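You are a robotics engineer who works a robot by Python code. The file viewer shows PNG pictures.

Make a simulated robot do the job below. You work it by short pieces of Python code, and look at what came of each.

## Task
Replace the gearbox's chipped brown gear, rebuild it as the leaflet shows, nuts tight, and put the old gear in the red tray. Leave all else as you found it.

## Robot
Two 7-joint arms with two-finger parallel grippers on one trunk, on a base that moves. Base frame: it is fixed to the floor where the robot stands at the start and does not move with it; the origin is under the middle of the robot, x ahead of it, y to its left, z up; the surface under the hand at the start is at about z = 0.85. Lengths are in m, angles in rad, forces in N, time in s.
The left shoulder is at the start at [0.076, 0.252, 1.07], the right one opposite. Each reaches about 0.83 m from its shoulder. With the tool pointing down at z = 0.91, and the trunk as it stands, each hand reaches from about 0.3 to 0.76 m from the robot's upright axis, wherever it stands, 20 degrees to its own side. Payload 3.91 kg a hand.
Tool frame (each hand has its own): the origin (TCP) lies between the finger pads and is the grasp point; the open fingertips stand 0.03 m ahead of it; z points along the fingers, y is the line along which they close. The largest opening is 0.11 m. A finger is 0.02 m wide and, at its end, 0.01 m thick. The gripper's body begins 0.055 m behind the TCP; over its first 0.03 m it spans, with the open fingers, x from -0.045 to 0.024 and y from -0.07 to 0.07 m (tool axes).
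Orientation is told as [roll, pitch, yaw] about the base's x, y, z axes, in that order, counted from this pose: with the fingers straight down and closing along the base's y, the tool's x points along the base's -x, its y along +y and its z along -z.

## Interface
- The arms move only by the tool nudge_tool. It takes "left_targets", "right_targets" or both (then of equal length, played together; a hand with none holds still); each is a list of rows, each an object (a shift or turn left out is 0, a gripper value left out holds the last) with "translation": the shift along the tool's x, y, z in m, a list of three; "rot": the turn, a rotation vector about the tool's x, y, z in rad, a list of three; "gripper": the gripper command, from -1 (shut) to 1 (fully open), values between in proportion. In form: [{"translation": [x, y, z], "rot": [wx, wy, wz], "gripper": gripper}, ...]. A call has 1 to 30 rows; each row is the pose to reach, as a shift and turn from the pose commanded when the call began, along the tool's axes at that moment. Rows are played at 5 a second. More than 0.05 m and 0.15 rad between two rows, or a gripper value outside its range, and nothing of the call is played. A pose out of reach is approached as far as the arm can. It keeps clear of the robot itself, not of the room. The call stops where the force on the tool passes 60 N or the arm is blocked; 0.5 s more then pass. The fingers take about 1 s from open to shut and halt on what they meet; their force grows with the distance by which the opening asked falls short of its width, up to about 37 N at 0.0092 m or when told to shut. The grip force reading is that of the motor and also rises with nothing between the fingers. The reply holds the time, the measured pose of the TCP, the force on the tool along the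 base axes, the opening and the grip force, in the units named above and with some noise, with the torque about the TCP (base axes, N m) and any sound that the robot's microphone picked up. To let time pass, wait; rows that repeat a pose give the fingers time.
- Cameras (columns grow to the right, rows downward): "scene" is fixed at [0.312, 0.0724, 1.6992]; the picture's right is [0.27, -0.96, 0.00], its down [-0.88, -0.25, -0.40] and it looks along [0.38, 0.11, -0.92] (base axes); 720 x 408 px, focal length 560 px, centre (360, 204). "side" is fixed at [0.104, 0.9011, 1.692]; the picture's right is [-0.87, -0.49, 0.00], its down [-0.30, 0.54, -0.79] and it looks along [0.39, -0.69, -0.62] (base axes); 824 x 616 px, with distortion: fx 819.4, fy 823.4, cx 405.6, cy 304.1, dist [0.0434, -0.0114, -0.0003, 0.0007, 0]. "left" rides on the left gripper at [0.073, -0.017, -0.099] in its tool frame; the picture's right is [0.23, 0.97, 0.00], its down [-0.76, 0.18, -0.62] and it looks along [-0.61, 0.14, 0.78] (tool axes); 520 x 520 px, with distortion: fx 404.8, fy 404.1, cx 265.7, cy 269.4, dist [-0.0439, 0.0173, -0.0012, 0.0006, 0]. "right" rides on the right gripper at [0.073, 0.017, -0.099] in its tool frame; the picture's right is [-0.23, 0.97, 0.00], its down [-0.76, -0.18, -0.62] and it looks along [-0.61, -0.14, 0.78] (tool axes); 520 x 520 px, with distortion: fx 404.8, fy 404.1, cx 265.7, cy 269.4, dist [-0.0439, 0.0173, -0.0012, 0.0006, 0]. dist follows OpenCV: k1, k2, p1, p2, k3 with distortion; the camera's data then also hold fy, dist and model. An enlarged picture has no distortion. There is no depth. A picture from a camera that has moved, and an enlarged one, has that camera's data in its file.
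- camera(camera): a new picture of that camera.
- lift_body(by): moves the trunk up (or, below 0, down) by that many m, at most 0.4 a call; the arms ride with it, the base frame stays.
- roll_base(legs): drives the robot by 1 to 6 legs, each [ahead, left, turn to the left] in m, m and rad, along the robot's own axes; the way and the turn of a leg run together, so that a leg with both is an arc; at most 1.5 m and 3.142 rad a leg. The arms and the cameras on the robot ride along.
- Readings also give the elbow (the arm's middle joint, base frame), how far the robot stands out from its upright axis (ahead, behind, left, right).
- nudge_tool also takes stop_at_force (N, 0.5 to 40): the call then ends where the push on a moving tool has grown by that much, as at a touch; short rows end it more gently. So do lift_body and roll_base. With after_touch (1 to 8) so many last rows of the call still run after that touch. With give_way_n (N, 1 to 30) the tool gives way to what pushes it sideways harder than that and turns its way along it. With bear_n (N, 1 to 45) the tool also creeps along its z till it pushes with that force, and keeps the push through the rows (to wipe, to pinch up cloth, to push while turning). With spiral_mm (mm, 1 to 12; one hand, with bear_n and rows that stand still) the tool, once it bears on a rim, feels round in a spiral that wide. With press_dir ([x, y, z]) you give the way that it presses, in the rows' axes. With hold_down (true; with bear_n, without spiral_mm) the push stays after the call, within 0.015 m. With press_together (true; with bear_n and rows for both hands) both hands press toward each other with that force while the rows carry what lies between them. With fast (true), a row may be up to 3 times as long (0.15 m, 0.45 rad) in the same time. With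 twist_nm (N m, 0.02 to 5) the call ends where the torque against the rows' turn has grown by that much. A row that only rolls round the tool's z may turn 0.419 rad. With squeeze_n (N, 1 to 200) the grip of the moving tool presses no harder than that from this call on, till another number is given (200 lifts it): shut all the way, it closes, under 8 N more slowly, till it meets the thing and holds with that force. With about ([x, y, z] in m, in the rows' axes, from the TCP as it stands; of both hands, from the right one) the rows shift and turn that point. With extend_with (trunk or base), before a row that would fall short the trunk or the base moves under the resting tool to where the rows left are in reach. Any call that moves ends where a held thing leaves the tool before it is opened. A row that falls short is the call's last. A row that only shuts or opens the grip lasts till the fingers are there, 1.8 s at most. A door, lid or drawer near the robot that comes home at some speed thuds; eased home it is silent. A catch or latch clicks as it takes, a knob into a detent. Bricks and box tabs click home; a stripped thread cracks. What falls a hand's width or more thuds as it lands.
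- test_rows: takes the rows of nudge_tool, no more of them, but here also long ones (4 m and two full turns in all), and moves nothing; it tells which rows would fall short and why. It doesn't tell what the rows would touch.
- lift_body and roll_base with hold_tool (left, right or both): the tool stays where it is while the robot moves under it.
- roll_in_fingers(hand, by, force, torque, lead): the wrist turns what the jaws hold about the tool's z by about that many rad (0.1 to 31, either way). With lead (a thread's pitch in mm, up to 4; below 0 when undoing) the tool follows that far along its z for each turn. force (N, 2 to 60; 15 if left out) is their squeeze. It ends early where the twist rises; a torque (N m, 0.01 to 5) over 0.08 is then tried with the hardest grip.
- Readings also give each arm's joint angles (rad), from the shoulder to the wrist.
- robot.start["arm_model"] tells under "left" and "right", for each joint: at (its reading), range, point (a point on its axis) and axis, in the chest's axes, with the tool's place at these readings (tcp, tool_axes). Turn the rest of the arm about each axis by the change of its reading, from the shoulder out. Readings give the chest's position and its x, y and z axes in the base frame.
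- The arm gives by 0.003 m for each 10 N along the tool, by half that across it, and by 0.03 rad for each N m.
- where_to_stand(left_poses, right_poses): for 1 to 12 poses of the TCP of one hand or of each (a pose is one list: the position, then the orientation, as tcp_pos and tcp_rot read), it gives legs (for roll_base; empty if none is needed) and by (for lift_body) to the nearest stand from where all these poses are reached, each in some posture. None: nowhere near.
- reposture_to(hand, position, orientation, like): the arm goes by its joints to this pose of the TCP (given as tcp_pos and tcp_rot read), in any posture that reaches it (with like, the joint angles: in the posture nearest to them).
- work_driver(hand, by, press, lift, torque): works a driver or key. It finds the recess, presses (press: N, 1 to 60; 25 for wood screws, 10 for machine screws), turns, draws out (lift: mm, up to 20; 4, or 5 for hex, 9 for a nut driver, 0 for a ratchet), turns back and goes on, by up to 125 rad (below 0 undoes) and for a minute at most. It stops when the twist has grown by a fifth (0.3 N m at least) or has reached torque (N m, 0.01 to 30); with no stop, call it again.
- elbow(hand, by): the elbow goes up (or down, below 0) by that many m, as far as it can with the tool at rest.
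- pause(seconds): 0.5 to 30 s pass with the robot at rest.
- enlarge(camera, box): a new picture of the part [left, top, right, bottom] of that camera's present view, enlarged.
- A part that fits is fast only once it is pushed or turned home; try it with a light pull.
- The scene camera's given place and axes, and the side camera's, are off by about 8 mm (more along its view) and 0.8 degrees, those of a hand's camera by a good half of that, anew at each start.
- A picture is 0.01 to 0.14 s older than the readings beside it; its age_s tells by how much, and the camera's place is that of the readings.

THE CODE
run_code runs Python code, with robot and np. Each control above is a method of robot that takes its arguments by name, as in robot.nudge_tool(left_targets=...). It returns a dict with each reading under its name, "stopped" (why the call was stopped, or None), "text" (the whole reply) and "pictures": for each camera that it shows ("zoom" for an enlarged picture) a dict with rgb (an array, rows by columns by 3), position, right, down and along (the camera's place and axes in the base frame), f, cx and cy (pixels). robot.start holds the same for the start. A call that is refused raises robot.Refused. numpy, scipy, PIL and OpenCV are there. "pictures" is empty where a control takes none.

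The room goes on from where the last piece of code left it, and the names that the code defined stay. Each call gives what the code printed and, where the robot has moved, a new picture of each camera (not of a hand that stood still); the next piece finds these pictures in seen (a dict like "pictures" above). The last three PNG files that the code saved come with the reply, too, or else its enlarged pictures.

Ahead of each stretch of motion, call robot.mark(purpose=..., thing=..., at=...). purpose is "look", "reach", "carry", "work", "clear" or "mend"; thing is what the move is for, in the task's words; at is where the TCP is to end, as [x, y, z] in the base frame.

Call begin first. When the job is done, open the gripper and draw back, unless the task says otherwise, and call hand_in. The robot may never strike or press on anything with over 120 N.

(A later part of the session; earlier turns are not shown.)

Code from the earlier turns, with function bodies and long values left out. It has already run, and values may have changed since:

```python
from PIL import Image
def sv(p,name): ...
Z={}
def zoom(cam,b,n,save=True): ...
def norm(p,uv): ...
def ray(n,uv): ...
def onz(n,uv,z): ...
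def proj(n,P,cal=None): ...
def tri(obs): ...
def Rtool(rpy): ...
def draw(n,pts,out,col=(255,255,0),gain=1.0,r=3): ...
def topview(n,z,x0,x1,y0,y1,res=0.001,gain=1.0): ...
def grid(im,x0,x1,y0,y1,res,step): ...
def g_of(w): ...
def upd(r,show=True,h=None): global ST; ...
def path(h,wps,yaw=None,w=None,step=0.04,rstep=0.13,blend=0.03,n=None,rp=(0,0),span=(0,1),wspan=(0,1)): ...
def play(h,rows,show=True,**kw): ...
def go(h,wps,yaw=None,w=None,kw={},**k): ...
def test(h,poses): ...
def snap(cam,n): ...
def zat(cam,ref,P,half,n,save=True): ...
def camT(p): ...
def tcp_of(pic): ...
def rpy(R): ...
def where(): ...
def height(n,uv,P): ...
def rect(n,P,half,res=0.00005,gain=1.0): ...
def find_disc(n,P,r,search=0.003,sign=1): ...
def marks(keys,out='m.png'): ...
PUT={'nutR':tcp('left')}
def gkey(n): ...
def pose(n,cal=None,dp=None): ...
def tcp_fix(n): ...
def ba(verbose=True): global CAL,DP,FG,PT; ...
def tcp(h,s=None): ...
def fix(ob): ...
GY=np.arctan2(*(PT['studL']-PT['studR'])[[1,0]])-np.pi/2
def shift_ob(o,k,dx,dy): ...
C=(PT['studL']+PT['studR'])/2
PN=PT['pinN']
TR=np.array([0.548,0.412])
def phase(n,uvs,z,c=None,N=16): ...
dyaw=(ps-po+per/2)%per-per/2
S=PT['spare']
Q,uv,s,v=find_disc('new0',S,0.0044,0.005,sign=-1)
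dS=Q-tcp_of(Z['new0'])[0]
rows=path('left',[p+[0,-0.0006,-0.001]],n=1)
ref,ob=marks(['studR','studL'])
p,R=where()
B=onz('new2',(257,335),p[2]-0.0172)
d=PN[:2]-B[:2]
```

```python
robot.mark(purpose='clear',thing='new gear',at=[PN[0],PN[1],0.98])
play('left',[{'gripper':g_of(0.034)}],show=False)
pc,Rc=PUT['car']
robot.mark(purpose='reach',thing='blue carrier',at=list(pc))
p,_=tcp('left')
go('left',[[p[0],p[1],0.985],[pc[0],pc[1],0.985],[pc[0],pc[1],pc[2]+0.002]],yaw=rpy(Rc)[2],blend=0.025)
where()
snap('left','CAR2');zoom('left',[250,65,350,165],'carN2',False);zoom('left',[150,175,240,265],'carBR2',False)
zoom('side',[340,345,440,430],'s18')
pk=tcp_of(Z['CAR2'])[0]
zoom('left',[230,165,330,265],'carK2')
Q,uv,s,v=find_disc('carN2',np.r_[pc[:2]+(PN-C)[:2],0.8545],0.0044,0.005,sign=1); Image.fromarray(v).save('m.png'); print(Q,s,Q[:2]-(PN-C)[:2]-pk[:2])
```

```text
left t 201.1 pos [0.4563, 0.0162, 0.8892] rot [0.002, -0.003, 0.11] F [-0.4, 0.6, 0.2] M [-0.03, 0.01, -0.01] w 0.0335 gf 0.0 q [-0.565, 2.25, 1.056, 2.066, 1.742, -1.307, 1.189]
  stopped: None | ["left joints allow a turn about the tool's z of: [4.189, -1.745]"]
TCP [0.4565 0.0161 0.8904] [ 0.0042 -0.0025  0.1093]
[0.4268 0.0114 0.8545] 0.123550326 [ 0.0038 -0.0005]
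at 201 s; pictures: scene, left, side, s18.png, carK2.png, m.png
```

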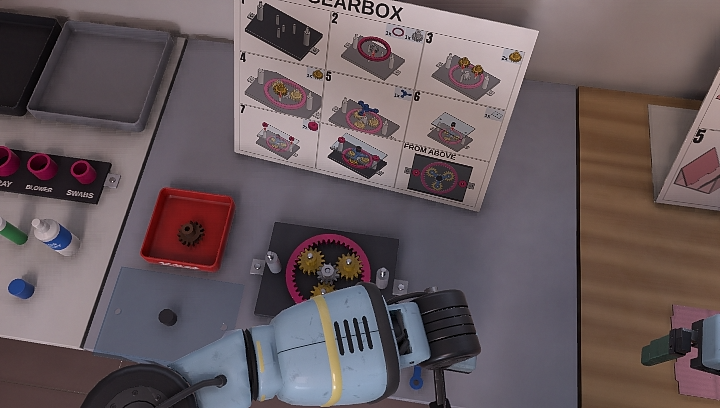

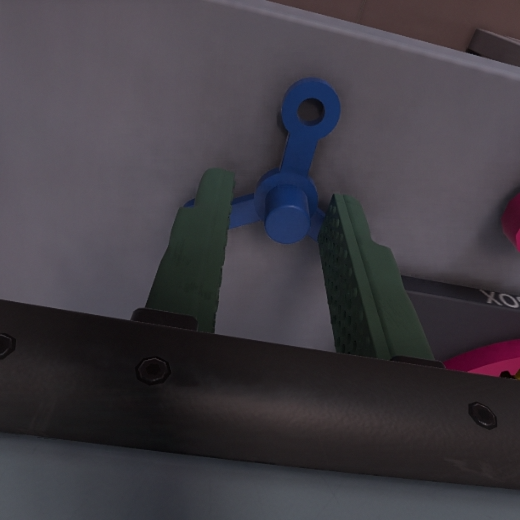

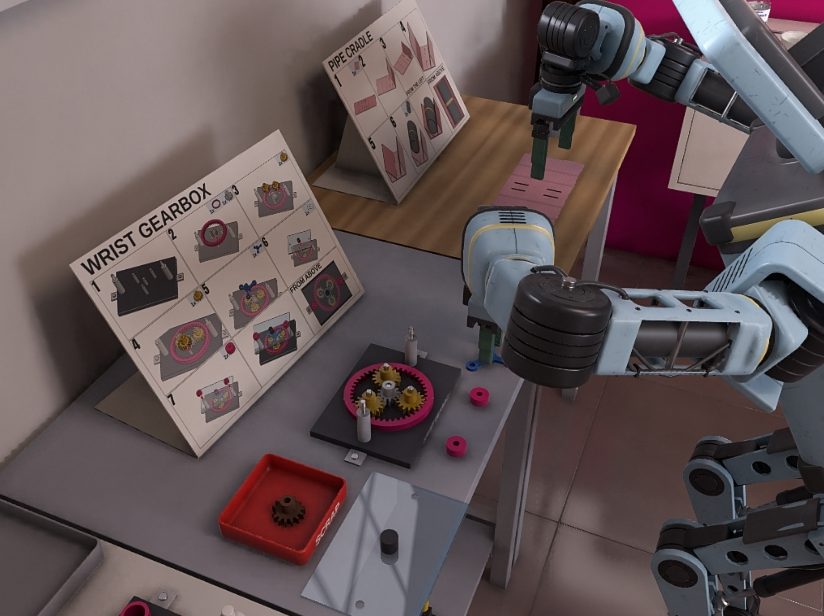

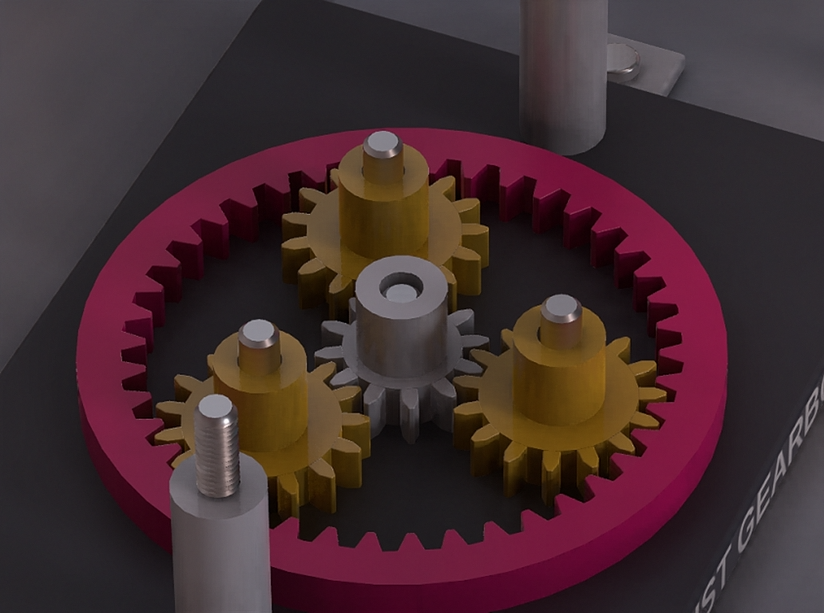

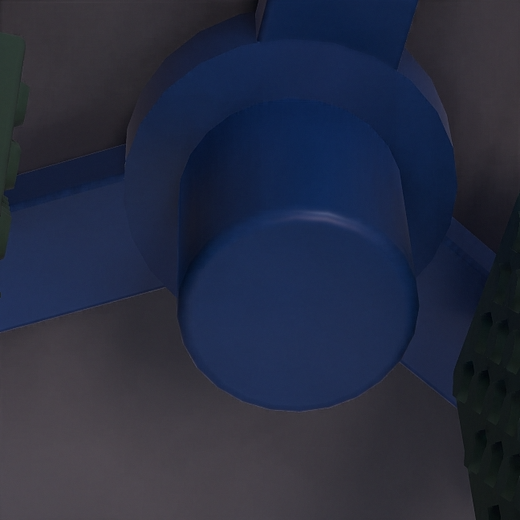

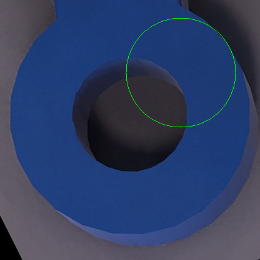

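```python
d=onz('carK2',(298,314),0.8712)-pk; print(d)
p,_=tcp('left')
rows=path('left',[p+[d[0]*0.8,d[1]*0.8,-0.0012]],yaw=GY,n=2); rows[0]['gripper']=g_of(0.029);rows[1]['gripper']=g_of(0.024); rows.append({**rows[1],'gripper':-1.0})
play('left',rows,squeeze_n=30)
robot.mark(purpose='carry',thing='blue carrier',at=[C[0],C[1],0.926])
p,Rg=where(); PUT['car2']=(p,Rg)
go('left',[[p[0],p[1],1.0],[C[0],C[1],1.0],[C[0]+0.0005,C[1]-0.0005,0.941]],blend=0.025,step=0.035)
where()
snap('left','CAR3');zoom('left',[250,65,350,165],'carN3',False);zoom('left',[150,175,240,265],'carBR3',False);zoom('side',[340,335,440,430],'scar3')
Image.fromarray(np.vstack([np.hstack([Z['carN1']['rgb'],Z['carBR1']['rgb']]),np.hstack([Z['carN3']['rgb'],Z['carBR3']['rgb']])]).astype(np.uint8)).save('a.png')
ref,ob=marks(['studR','studL'])
```

```text
[ 0.0005  0.0033 -0.02  ]
left t 202.7 pos [0.4548, 0.021, 0.8889] rot [-0.003, 0.0, 0.125] F [0.3, -0.2, -0.1] M [0.01, 0.01, -0.02] w 0.014 gf 27.6 q [-0.565, 2.236, 1.051, 2.068, 1.744, -1.304, 1.189]
  stopped: None | ["left joints allow a turn about the tool's z of: [4.189, -1.745]"]
TCP [0.4544 0.0208 0.8889] [-0.004   0.0021  0.1241]
left t 205.7 pos [0.539, 0.1804, 0.9402] rot [-0.003, 0.002, 0.125] F [0.0, -0.5, 0.0] M [0.02, -0.02, 0.0] w 0.014 gf 27.4 q [-0.513, 2.112, 1.051, 1.574, 1.826, -1.489, 0.592]
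  stopped: None | ["left joints allow a turn about the tool's z of: [3.491, -2.443]"]
TCP [0.5392 0.1809 0.9401] [-0.0043  0.0017  0.123 ]
studR off mm [-0.15  0.3 ] score 0.56
studL off mm [ 0.05 -0.3 ] score 0.33
at 206 s; pictures: scene, left, side, scar3.png, a.png, m.png
```

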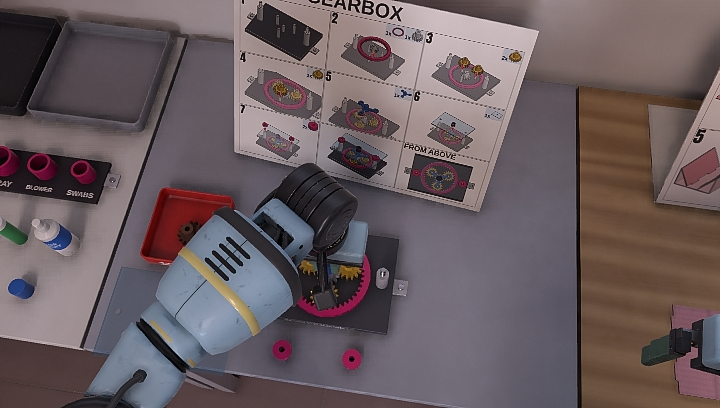

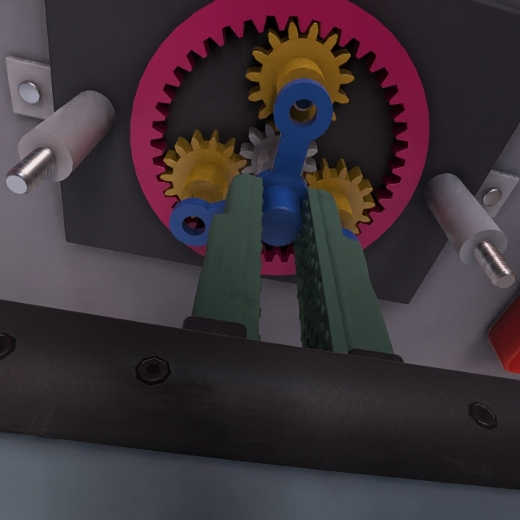

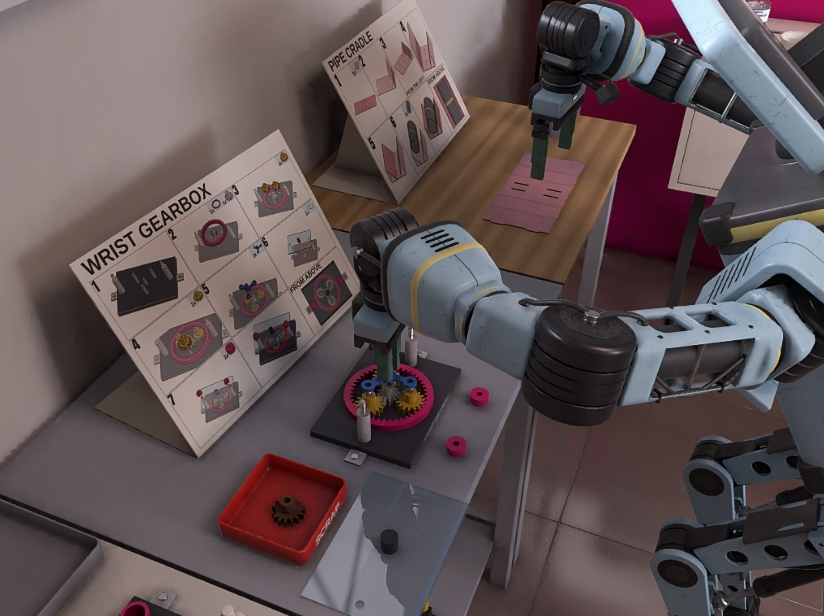

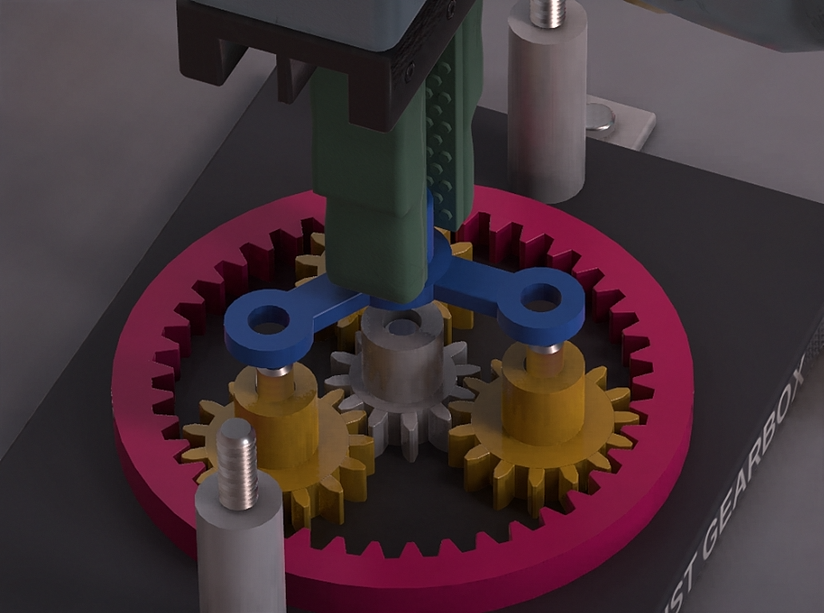

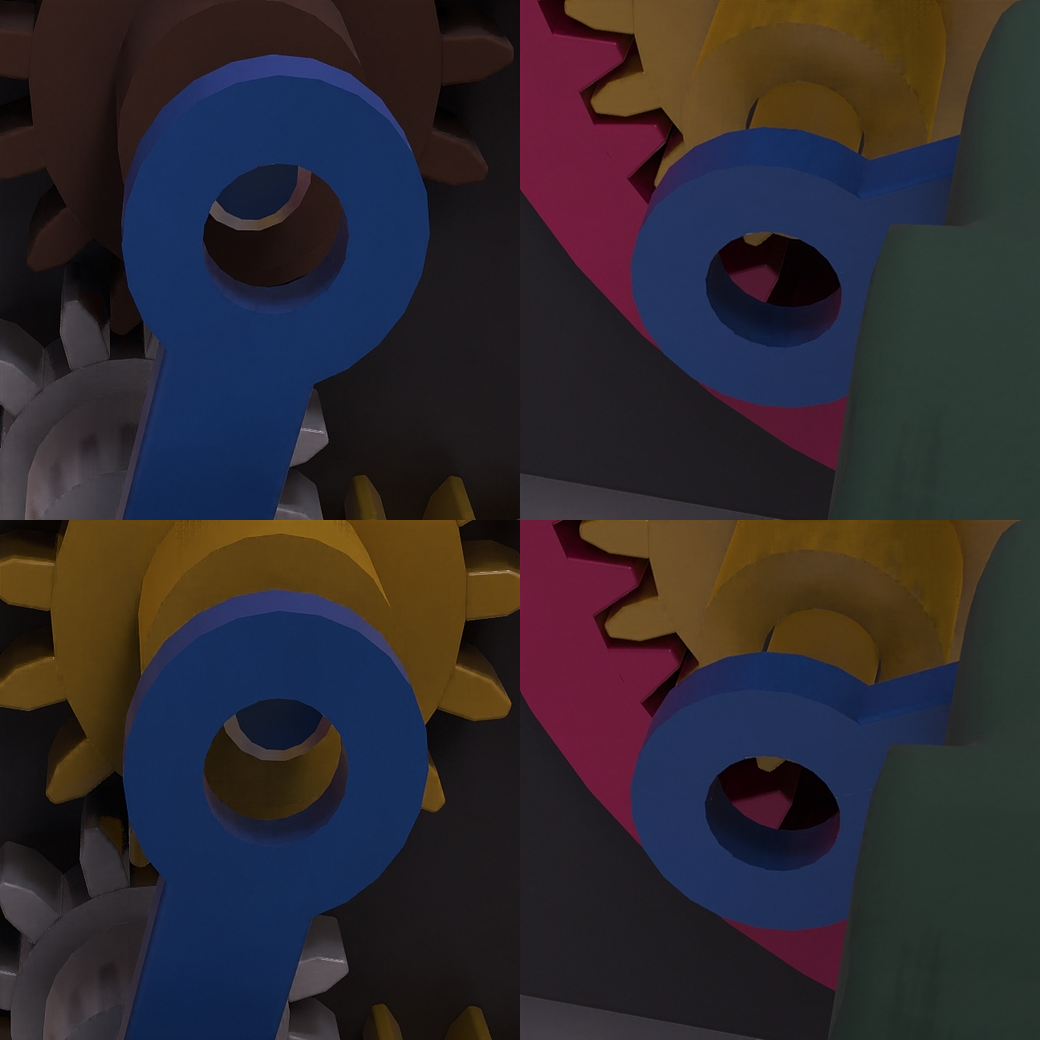

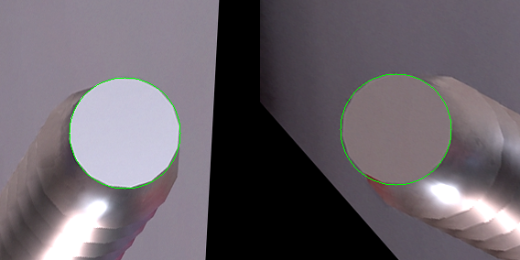

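```python
fix(ob);p,R=where()
hN,e=tri([('carN3',(275.5,253)),('scar3',(541,297))]); print(hN,e)
hBR=onz('carBR3',(252.5,293.5),hN[2]); hBL=onz('scar3',(268,320),hN[2]); hN=onz('carN3',(275.5,253),hN[2])
H=np.array([hN,hBR,hBL])[:,:2]; Pp=np.array([PT[k][:2] for k in('pinN','pinBR','pinBL')]); print((Pp-H)*1000)
def rigid(H,P):
    a=H-H.mean(0); b=P-P.mean(0); return P.mean(0)-H.mean(0),np.arctan2((a[:,0]*b[:,1]-a[:,1]*b[:,0]).sum(),(a*b).sum())
d,da=rigid(H,Pp); print(d,da)
```

```text
fix [-0.0002 -0.0001  0.0004 -0.0003 -0.      0.0005] res [-0.0828  0.0833  0.094  -0.0861]
TCP [0.5391 0.1811 0.9404] [-0.0051  0.0016  0.1226]
[0.5064 0.177  0.9065] [1.1805982152477648e-05, 1.1805982152495727e-05]
[[-1.3905  0.3163]
 [-1.3099  0.5762]
 [-1.4051  0.0725]]
[-0.0014  0.0003] 0.001350667482976177
at 206 s; pictures: none, as the robot has not moved
```

```python
q=p[:2]+d+[0.0002,0.0001]
rows=path('left',[[*q,p[2]-0.003]],n=2)+path('left',[[*q,p[2]-0.008]],n=1)+path('left',[[*q,p[2]-0.013]],n=1)+path('left',[[*q,p[2]-0.017]],n=1)+path('left',[[*q,p[2]-0.020]],n=1)
play('left',rows,stop_at_force=7)
where()
snap('left','CAR4');zoom('left',[250,65,350,165],'carN4');zoom('side',[340,335,440,430],'scar4')
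```

```text
left t 207.7 pos [0.5383, 0.1805, 0.9267] rot [-0.003, 0.0, 0.125] F [0.0, 0.4, 1.3] M [0.03, 0.0, 0.03] w 0.014 gf 28.5 q [-0.529, 2.107, 1.033, 1.588, 1.815, -1.457, 0.597]
  stopped: stopped in row 6 (left hand): the force on the tool changed by as much as was asked; the commanded pose now lies on the row's line, as far along as the tool got | ["left joints allow a turn about the tool's z of: [3.491, -2.443]", "stopped in row 6 (left hand): the force on the tool changed by as much as was asked; the commanded pose now lies on the row's line, as far along as the tool got"]
TCP [0.5388 0.1807 0.927 ] [-0.0045  0.0009  0.1239]
at 208 s; pictures: scene, left, side, carN4.png, scar4.png
```

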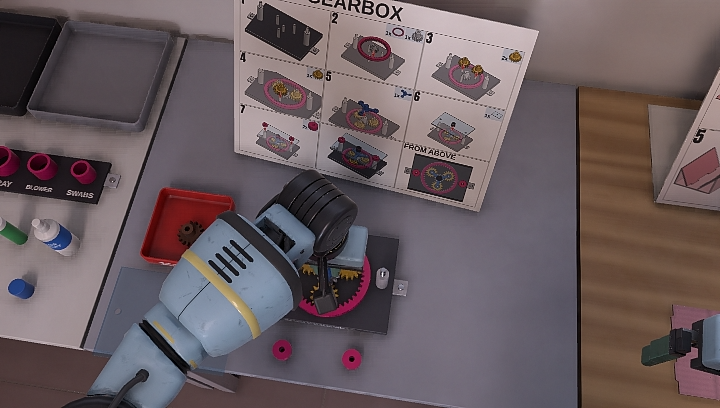

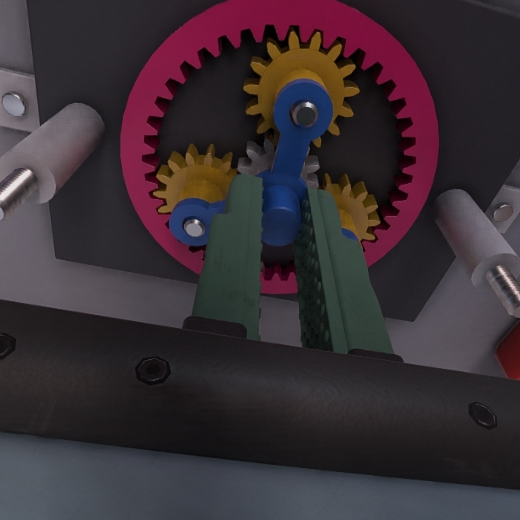

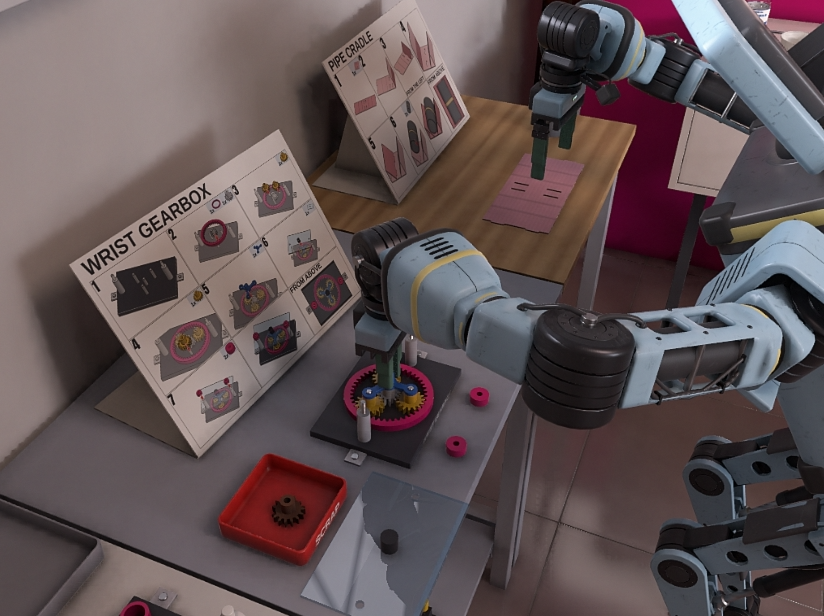

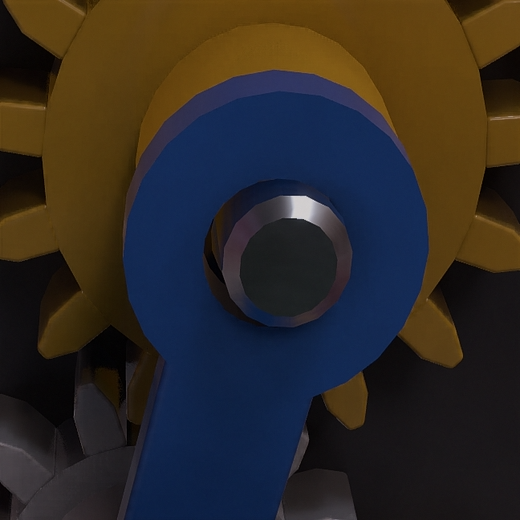

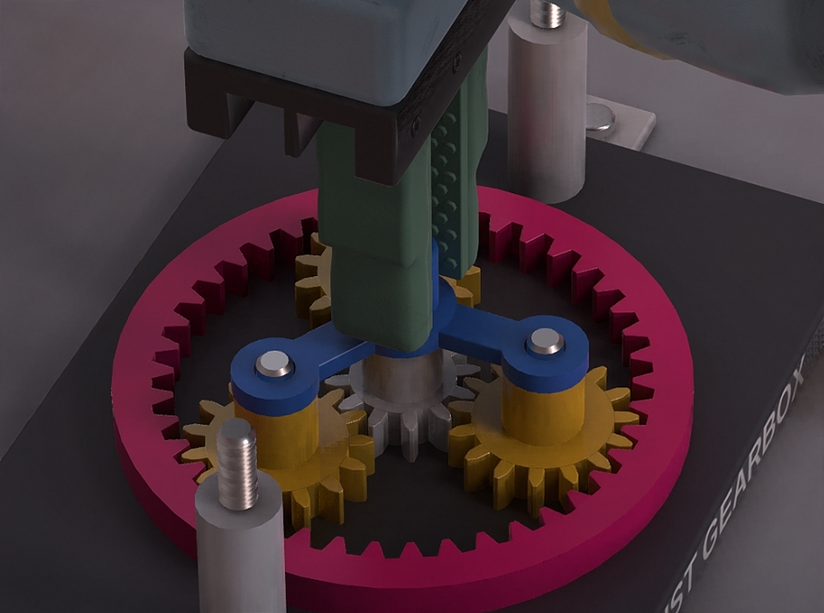

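```python
robot.mark(purpose='clear',thing='blue carrier',at=[C[0],C[1],0.985])
play('left',[{'gripper':g_of(0.030)}],show=False)
pc,Rc=PUT['cover']
robot.mark(purpose='reach',thing='gearbox cover',at=list(pc))
p,_=tcp('left')
go('left',[[p[0],p[1],0.99],[pc[0],pc[1],0.985],[pc[0],pc[1],pc[2]+0.002]],yaw=rpy(Rc)[2],w=0.038,blend=0.03,span=(0.15,0.8),wspan=(0.15,0.6))
where()
snap('left','COV2');zoom('left',[230,165,330,265],'covK2');zoom('scene',[290,245,370,313],'g11')
```

```text
left t 211.2 pos [0.4116, 0.3917, 0.8874] rot [0.003, -0.001, -0.145] F [-0.6, -0.2, -0.2] M [-0.01, 0.0, 0.0] w 0.0374 gf 0.1 q [-0.269, 1.574, 0.857, 1.545, 1.571, -1.602, -0.168]
  stopped: None | ["left joints allow a turn about the tool's z of: [2.793, -3.142]"]
TCP [0.412  0.3915 0.8883] [ 0.0004  0.0021 -0.1455]
at 211 s; pictures: scene, left, side, covK2.png, g11.png
```

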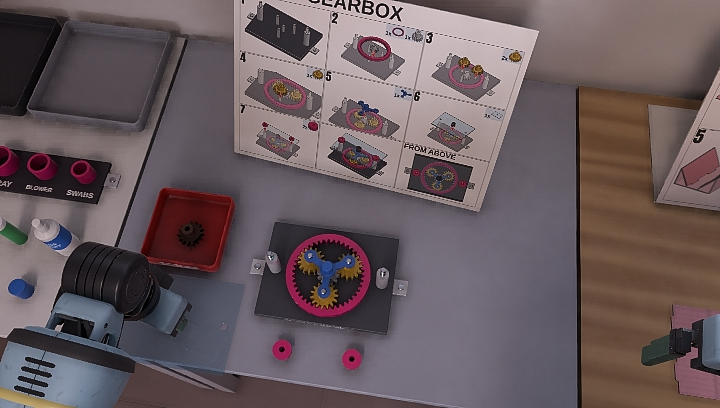

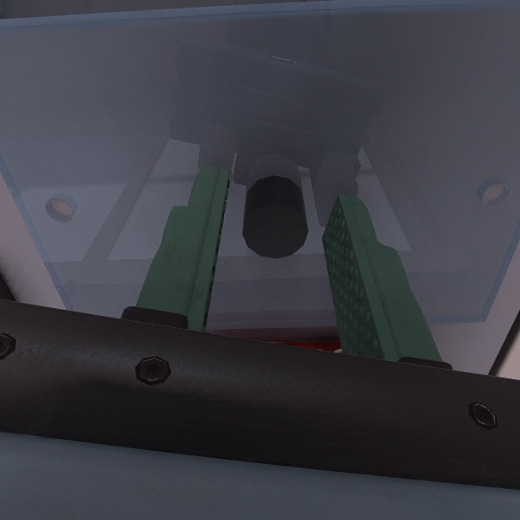

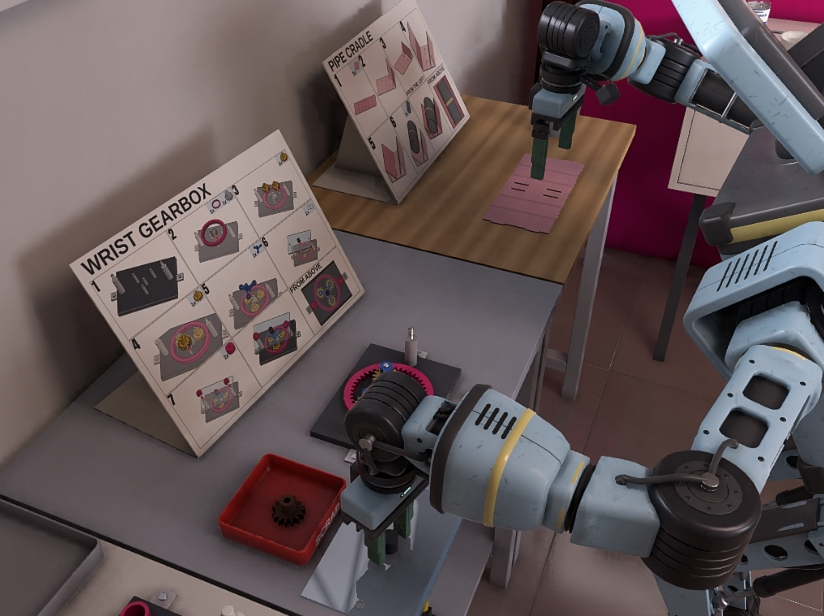

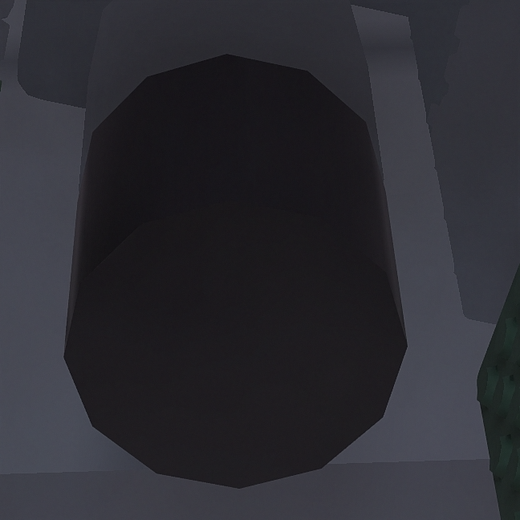

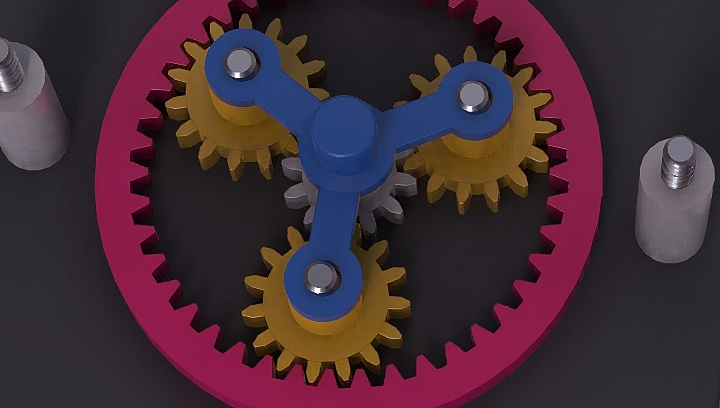

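```python
pk=tcp_of(Z['COV2'])[0]; d=onz('covK2',(236,351),0.8743)-pk; print(d)
p,_=tcp('left')
rows=path('left',[p+[d[0]*0.7,d[1]*0.6,0]],n=1); rows[0]['gripper']=g_of(0.030); rows.append({**rows[0],'gripper':-1.0})
play('left',rows,squeeze_n=30)
robot.mark(purpose='carry',thing='gearbox cover',at=[C[0],C[1],0.949])
p,Rg=where()
go('left',[[p[0],p[1],1.0],[C[0],C[1],1.0],[C[0],C[1],0.9765]],blend=0.022,step=0.035)
where()
snap('left','COV3');zoom('left',[10,130,130,250],'covR3',False);zoom('left',[400,130,520,250],'covL3',False)
Image.fromarray(np.hstack([Z['covR3']['rgb'],Z['covL3']['rgb']]).astype(np.uint8)).save('a.png')
ref,ob=marks(['studR','studL','pinBL'])
```

```text
[ 0.0009 -0.0013 -0.0145]
left t 212.4 pos [0.4138, 0.3905, 0.8876] rot [0.003, -0.001, -0.145] F [-0.3, 0.5, 0.4] M [0.03, 0.08, -0.01] w 0.0208 gf 28.6 q [-0.271, 1.58, 0.855, 1.545, 1.574, -1.599, -0.166]
  stopped: None | ["left joints allow a turn about the tool's z of: [2.793, -3.142]"]
TCP [0.4139 0.3914 0.8883] [ 0.0016 -0.0004 -0.1453]
left t 215.5 pos [0.5389, 0.183, 0.9774] rot [0.0, 0.0, -0.142] F [0.2, -0.5, -1.6] M [0.03, 0.02, 0.01] w 0.0208 gf 28.0 q [-0.449, 2.128, 1.065, 1.546, 1.857, -1.566, 0.312]
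  stopped: None | ["left joints allow a turn about the tool's z of: [3.316, -2.967]"]
TCP [0.539  0.182  0.9776] [ 0.0006  0.     -0.1436]
studR off mm [ 0.2  -0.55] score 0.59
studL off mm [ 0.15 -0.4 ] score 0.5
pinBL off mm [ 0.2 -0.4] score 0.71
at 216 s; pictures: scene, left, side, a.png, m.png
```

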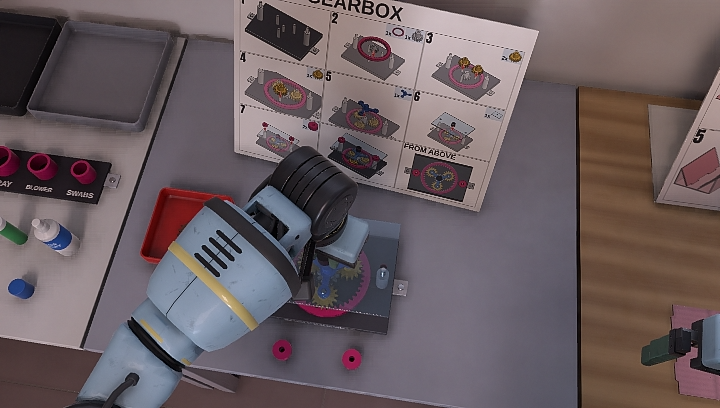

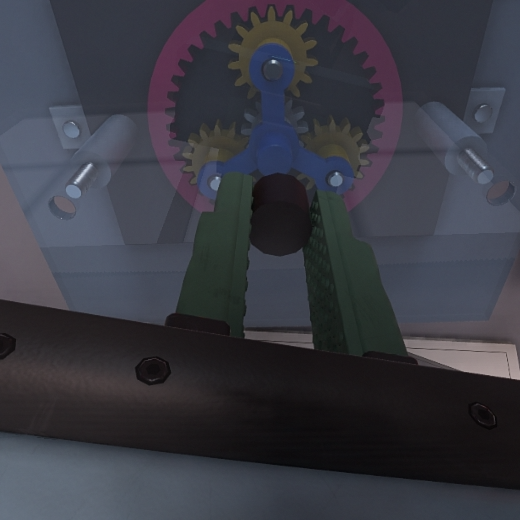

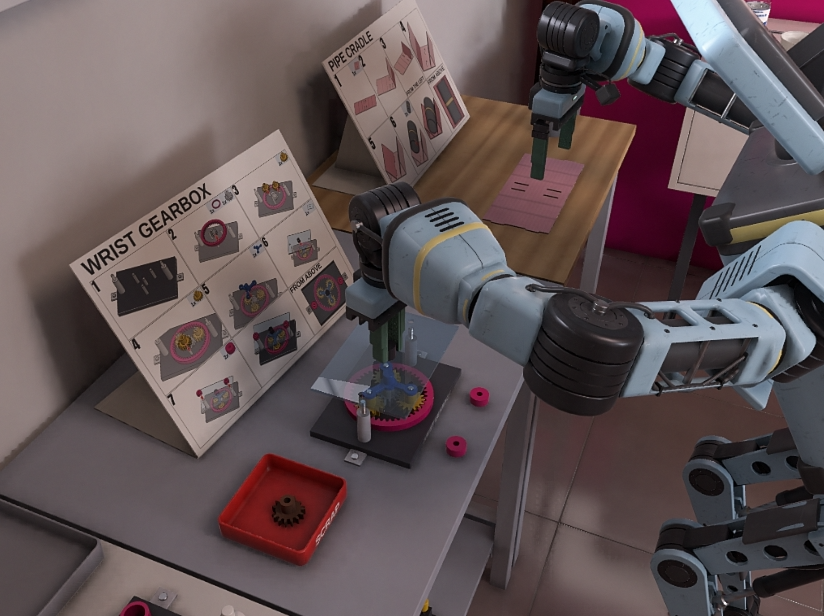

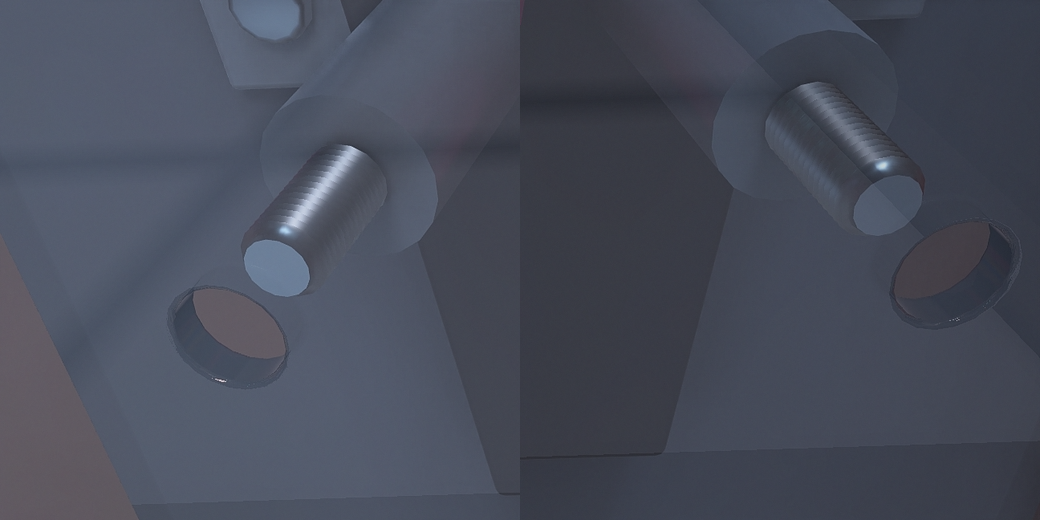

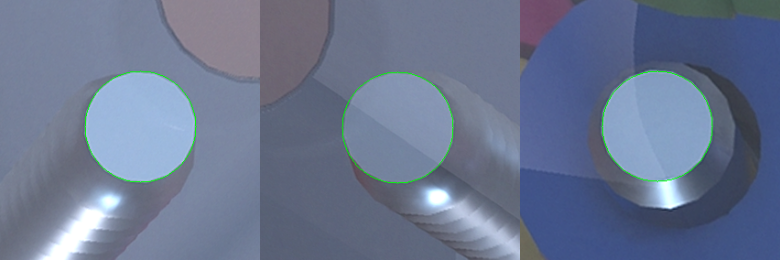

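```python
from scipy.optimize import brentq
fix(ob);p,R=where()
L=np.linalg.norm(PT['studL']-PT['studR'])
f=lambda z:np.array([onz('covR3',(228,337),z),onz('covL3',(435,273.5),z)])
zc=brentq(lambda z:np.linalg.norm(f(z)[0]-f(z)[1])-L,0.92,0.96); H=f(zc)[:,:2]
d,da=rigid(H,np.array([PT['studR'][:2],PT['studL'][:2]])); print(zc,p[2]-zc,d,da)
assert np.linalg.norm(d)<0.003 and abs(da)<0.02
q=p[:2]+d*0.85; yw=rpy(R)[2]+da; zt=p[2]-(zc-0.9146)
rows=[]
for z in [p[2]-0.002,p[2]-0.005,p[2]-0.010,p[2]-0.015,p[2]-0.020,p[2]-0.025,zt,zt-0.004]: rows+=path('left',[[*q,z]],yaw=yw,n=1)
play('left',rows,stop_at_force=7)
where(); print('expected z',zt)
zoom('side',[305,310,470,440],'a')
zoom('left',[10,160,110,260],'covR4',False);zoom('left',[430,160,520,250],'covL4',False)
Image.fromarray(np.hstack([Z['covR4']['rgb'],Z['covL4']['rgb']]).astype(np.uint8)).save('b.png')
```

```text
fix [-0.0001  0.0004 -0.0001  0.0002  0.0002 -0.    ] res [ 0.1301 -0.0057  0.1148  0.0844 -0.1794 -0.1442]
TCP [0.539  0.1819 0.9776] [ 0.0011  0.0003 -0.1443]
0.9429464908578686 0.03462637429156379 [-0.0002 -0.0005] 0.00022923319540511716
left t 217.4 pos [0.5392, 0.1798, 0.9491] rot [0.004, -0.005, -0.144] F [0.9, 0.1, 5.3] M [0.03, 0.0, 0.01] w 0.0208 gf 27.9 q [-0.485, 2.119, 1.04, 1.573, 1.833, -1.501, 0.325]
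  stopped: None | ["left joints allow a turn about the tool's z of: [3.316, -2.618]"]
TCP [0.5393 0.1805 0.9496] [ 0.0031 -0.0027 -0.1439]
expected z 0.9492263742915638
at 217 s; pictures: scene, left, side, a.png, b.png
```

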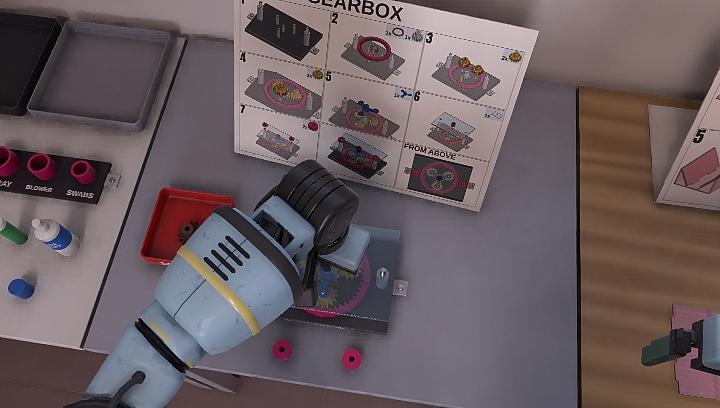

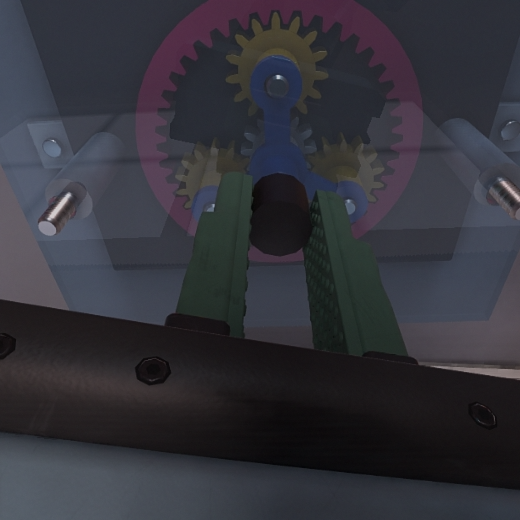

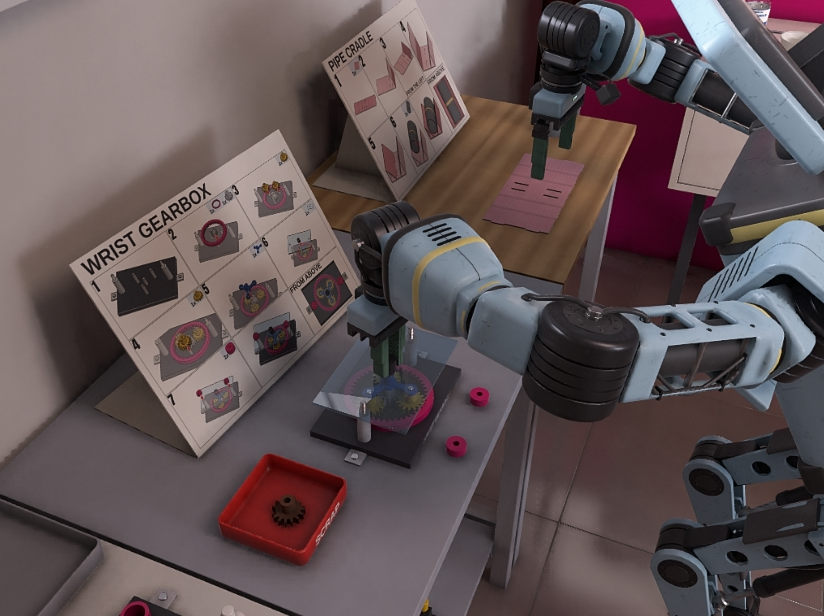

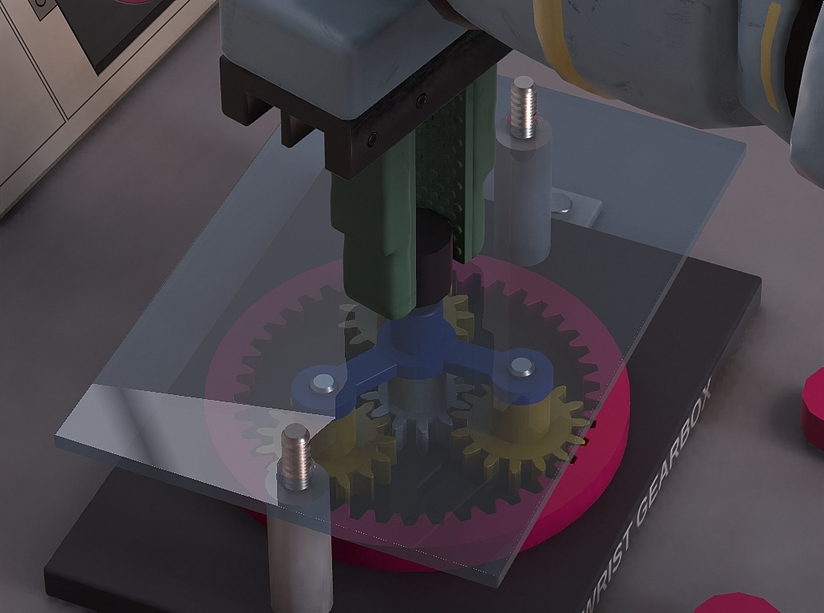

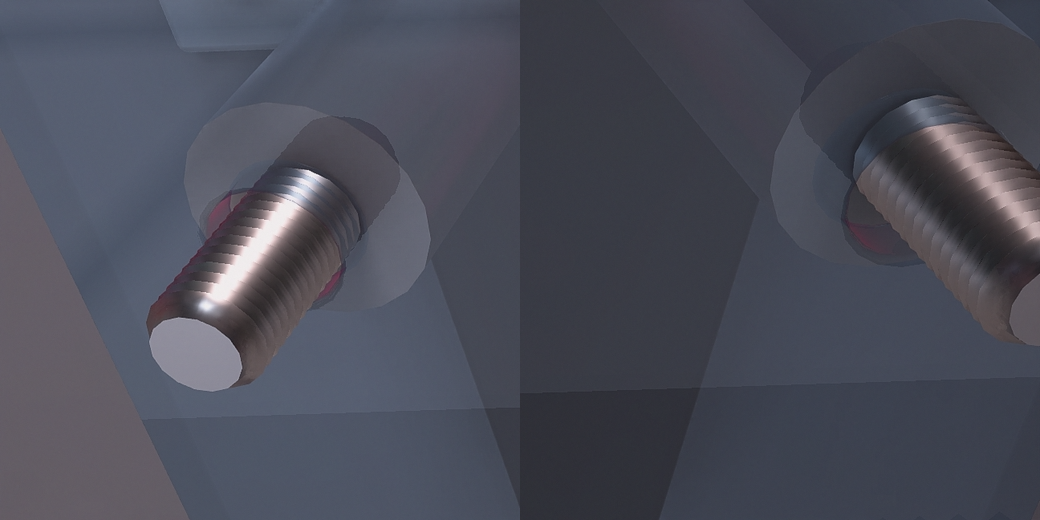

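```python
zoom('side',[335,385,405,450],'s4b',False);zoom('side',[395,270,495,370],'s6b',False)
Image.fromarray(np.vstack([np.hstack([Z['s4']['rgb'],Z['s4b']['rgb']]),np.hstack([Z['s6']['rgb'],Z['s6b']['rgb']])]).astype(np.uint8)).save('a.png')
Image.fromarray(np.clip(1.5*np.vstack([np.hstack([Z['covR0']['rgb'],Z['covL0']['rgb']]),np.hstack([Z['covR4']['rgb'],Z['covL4']['rgb']])]),0,255).astype(np.uint8)).save('b.png')
```

```text
at 217 s; pictures: a.png, b.png
```

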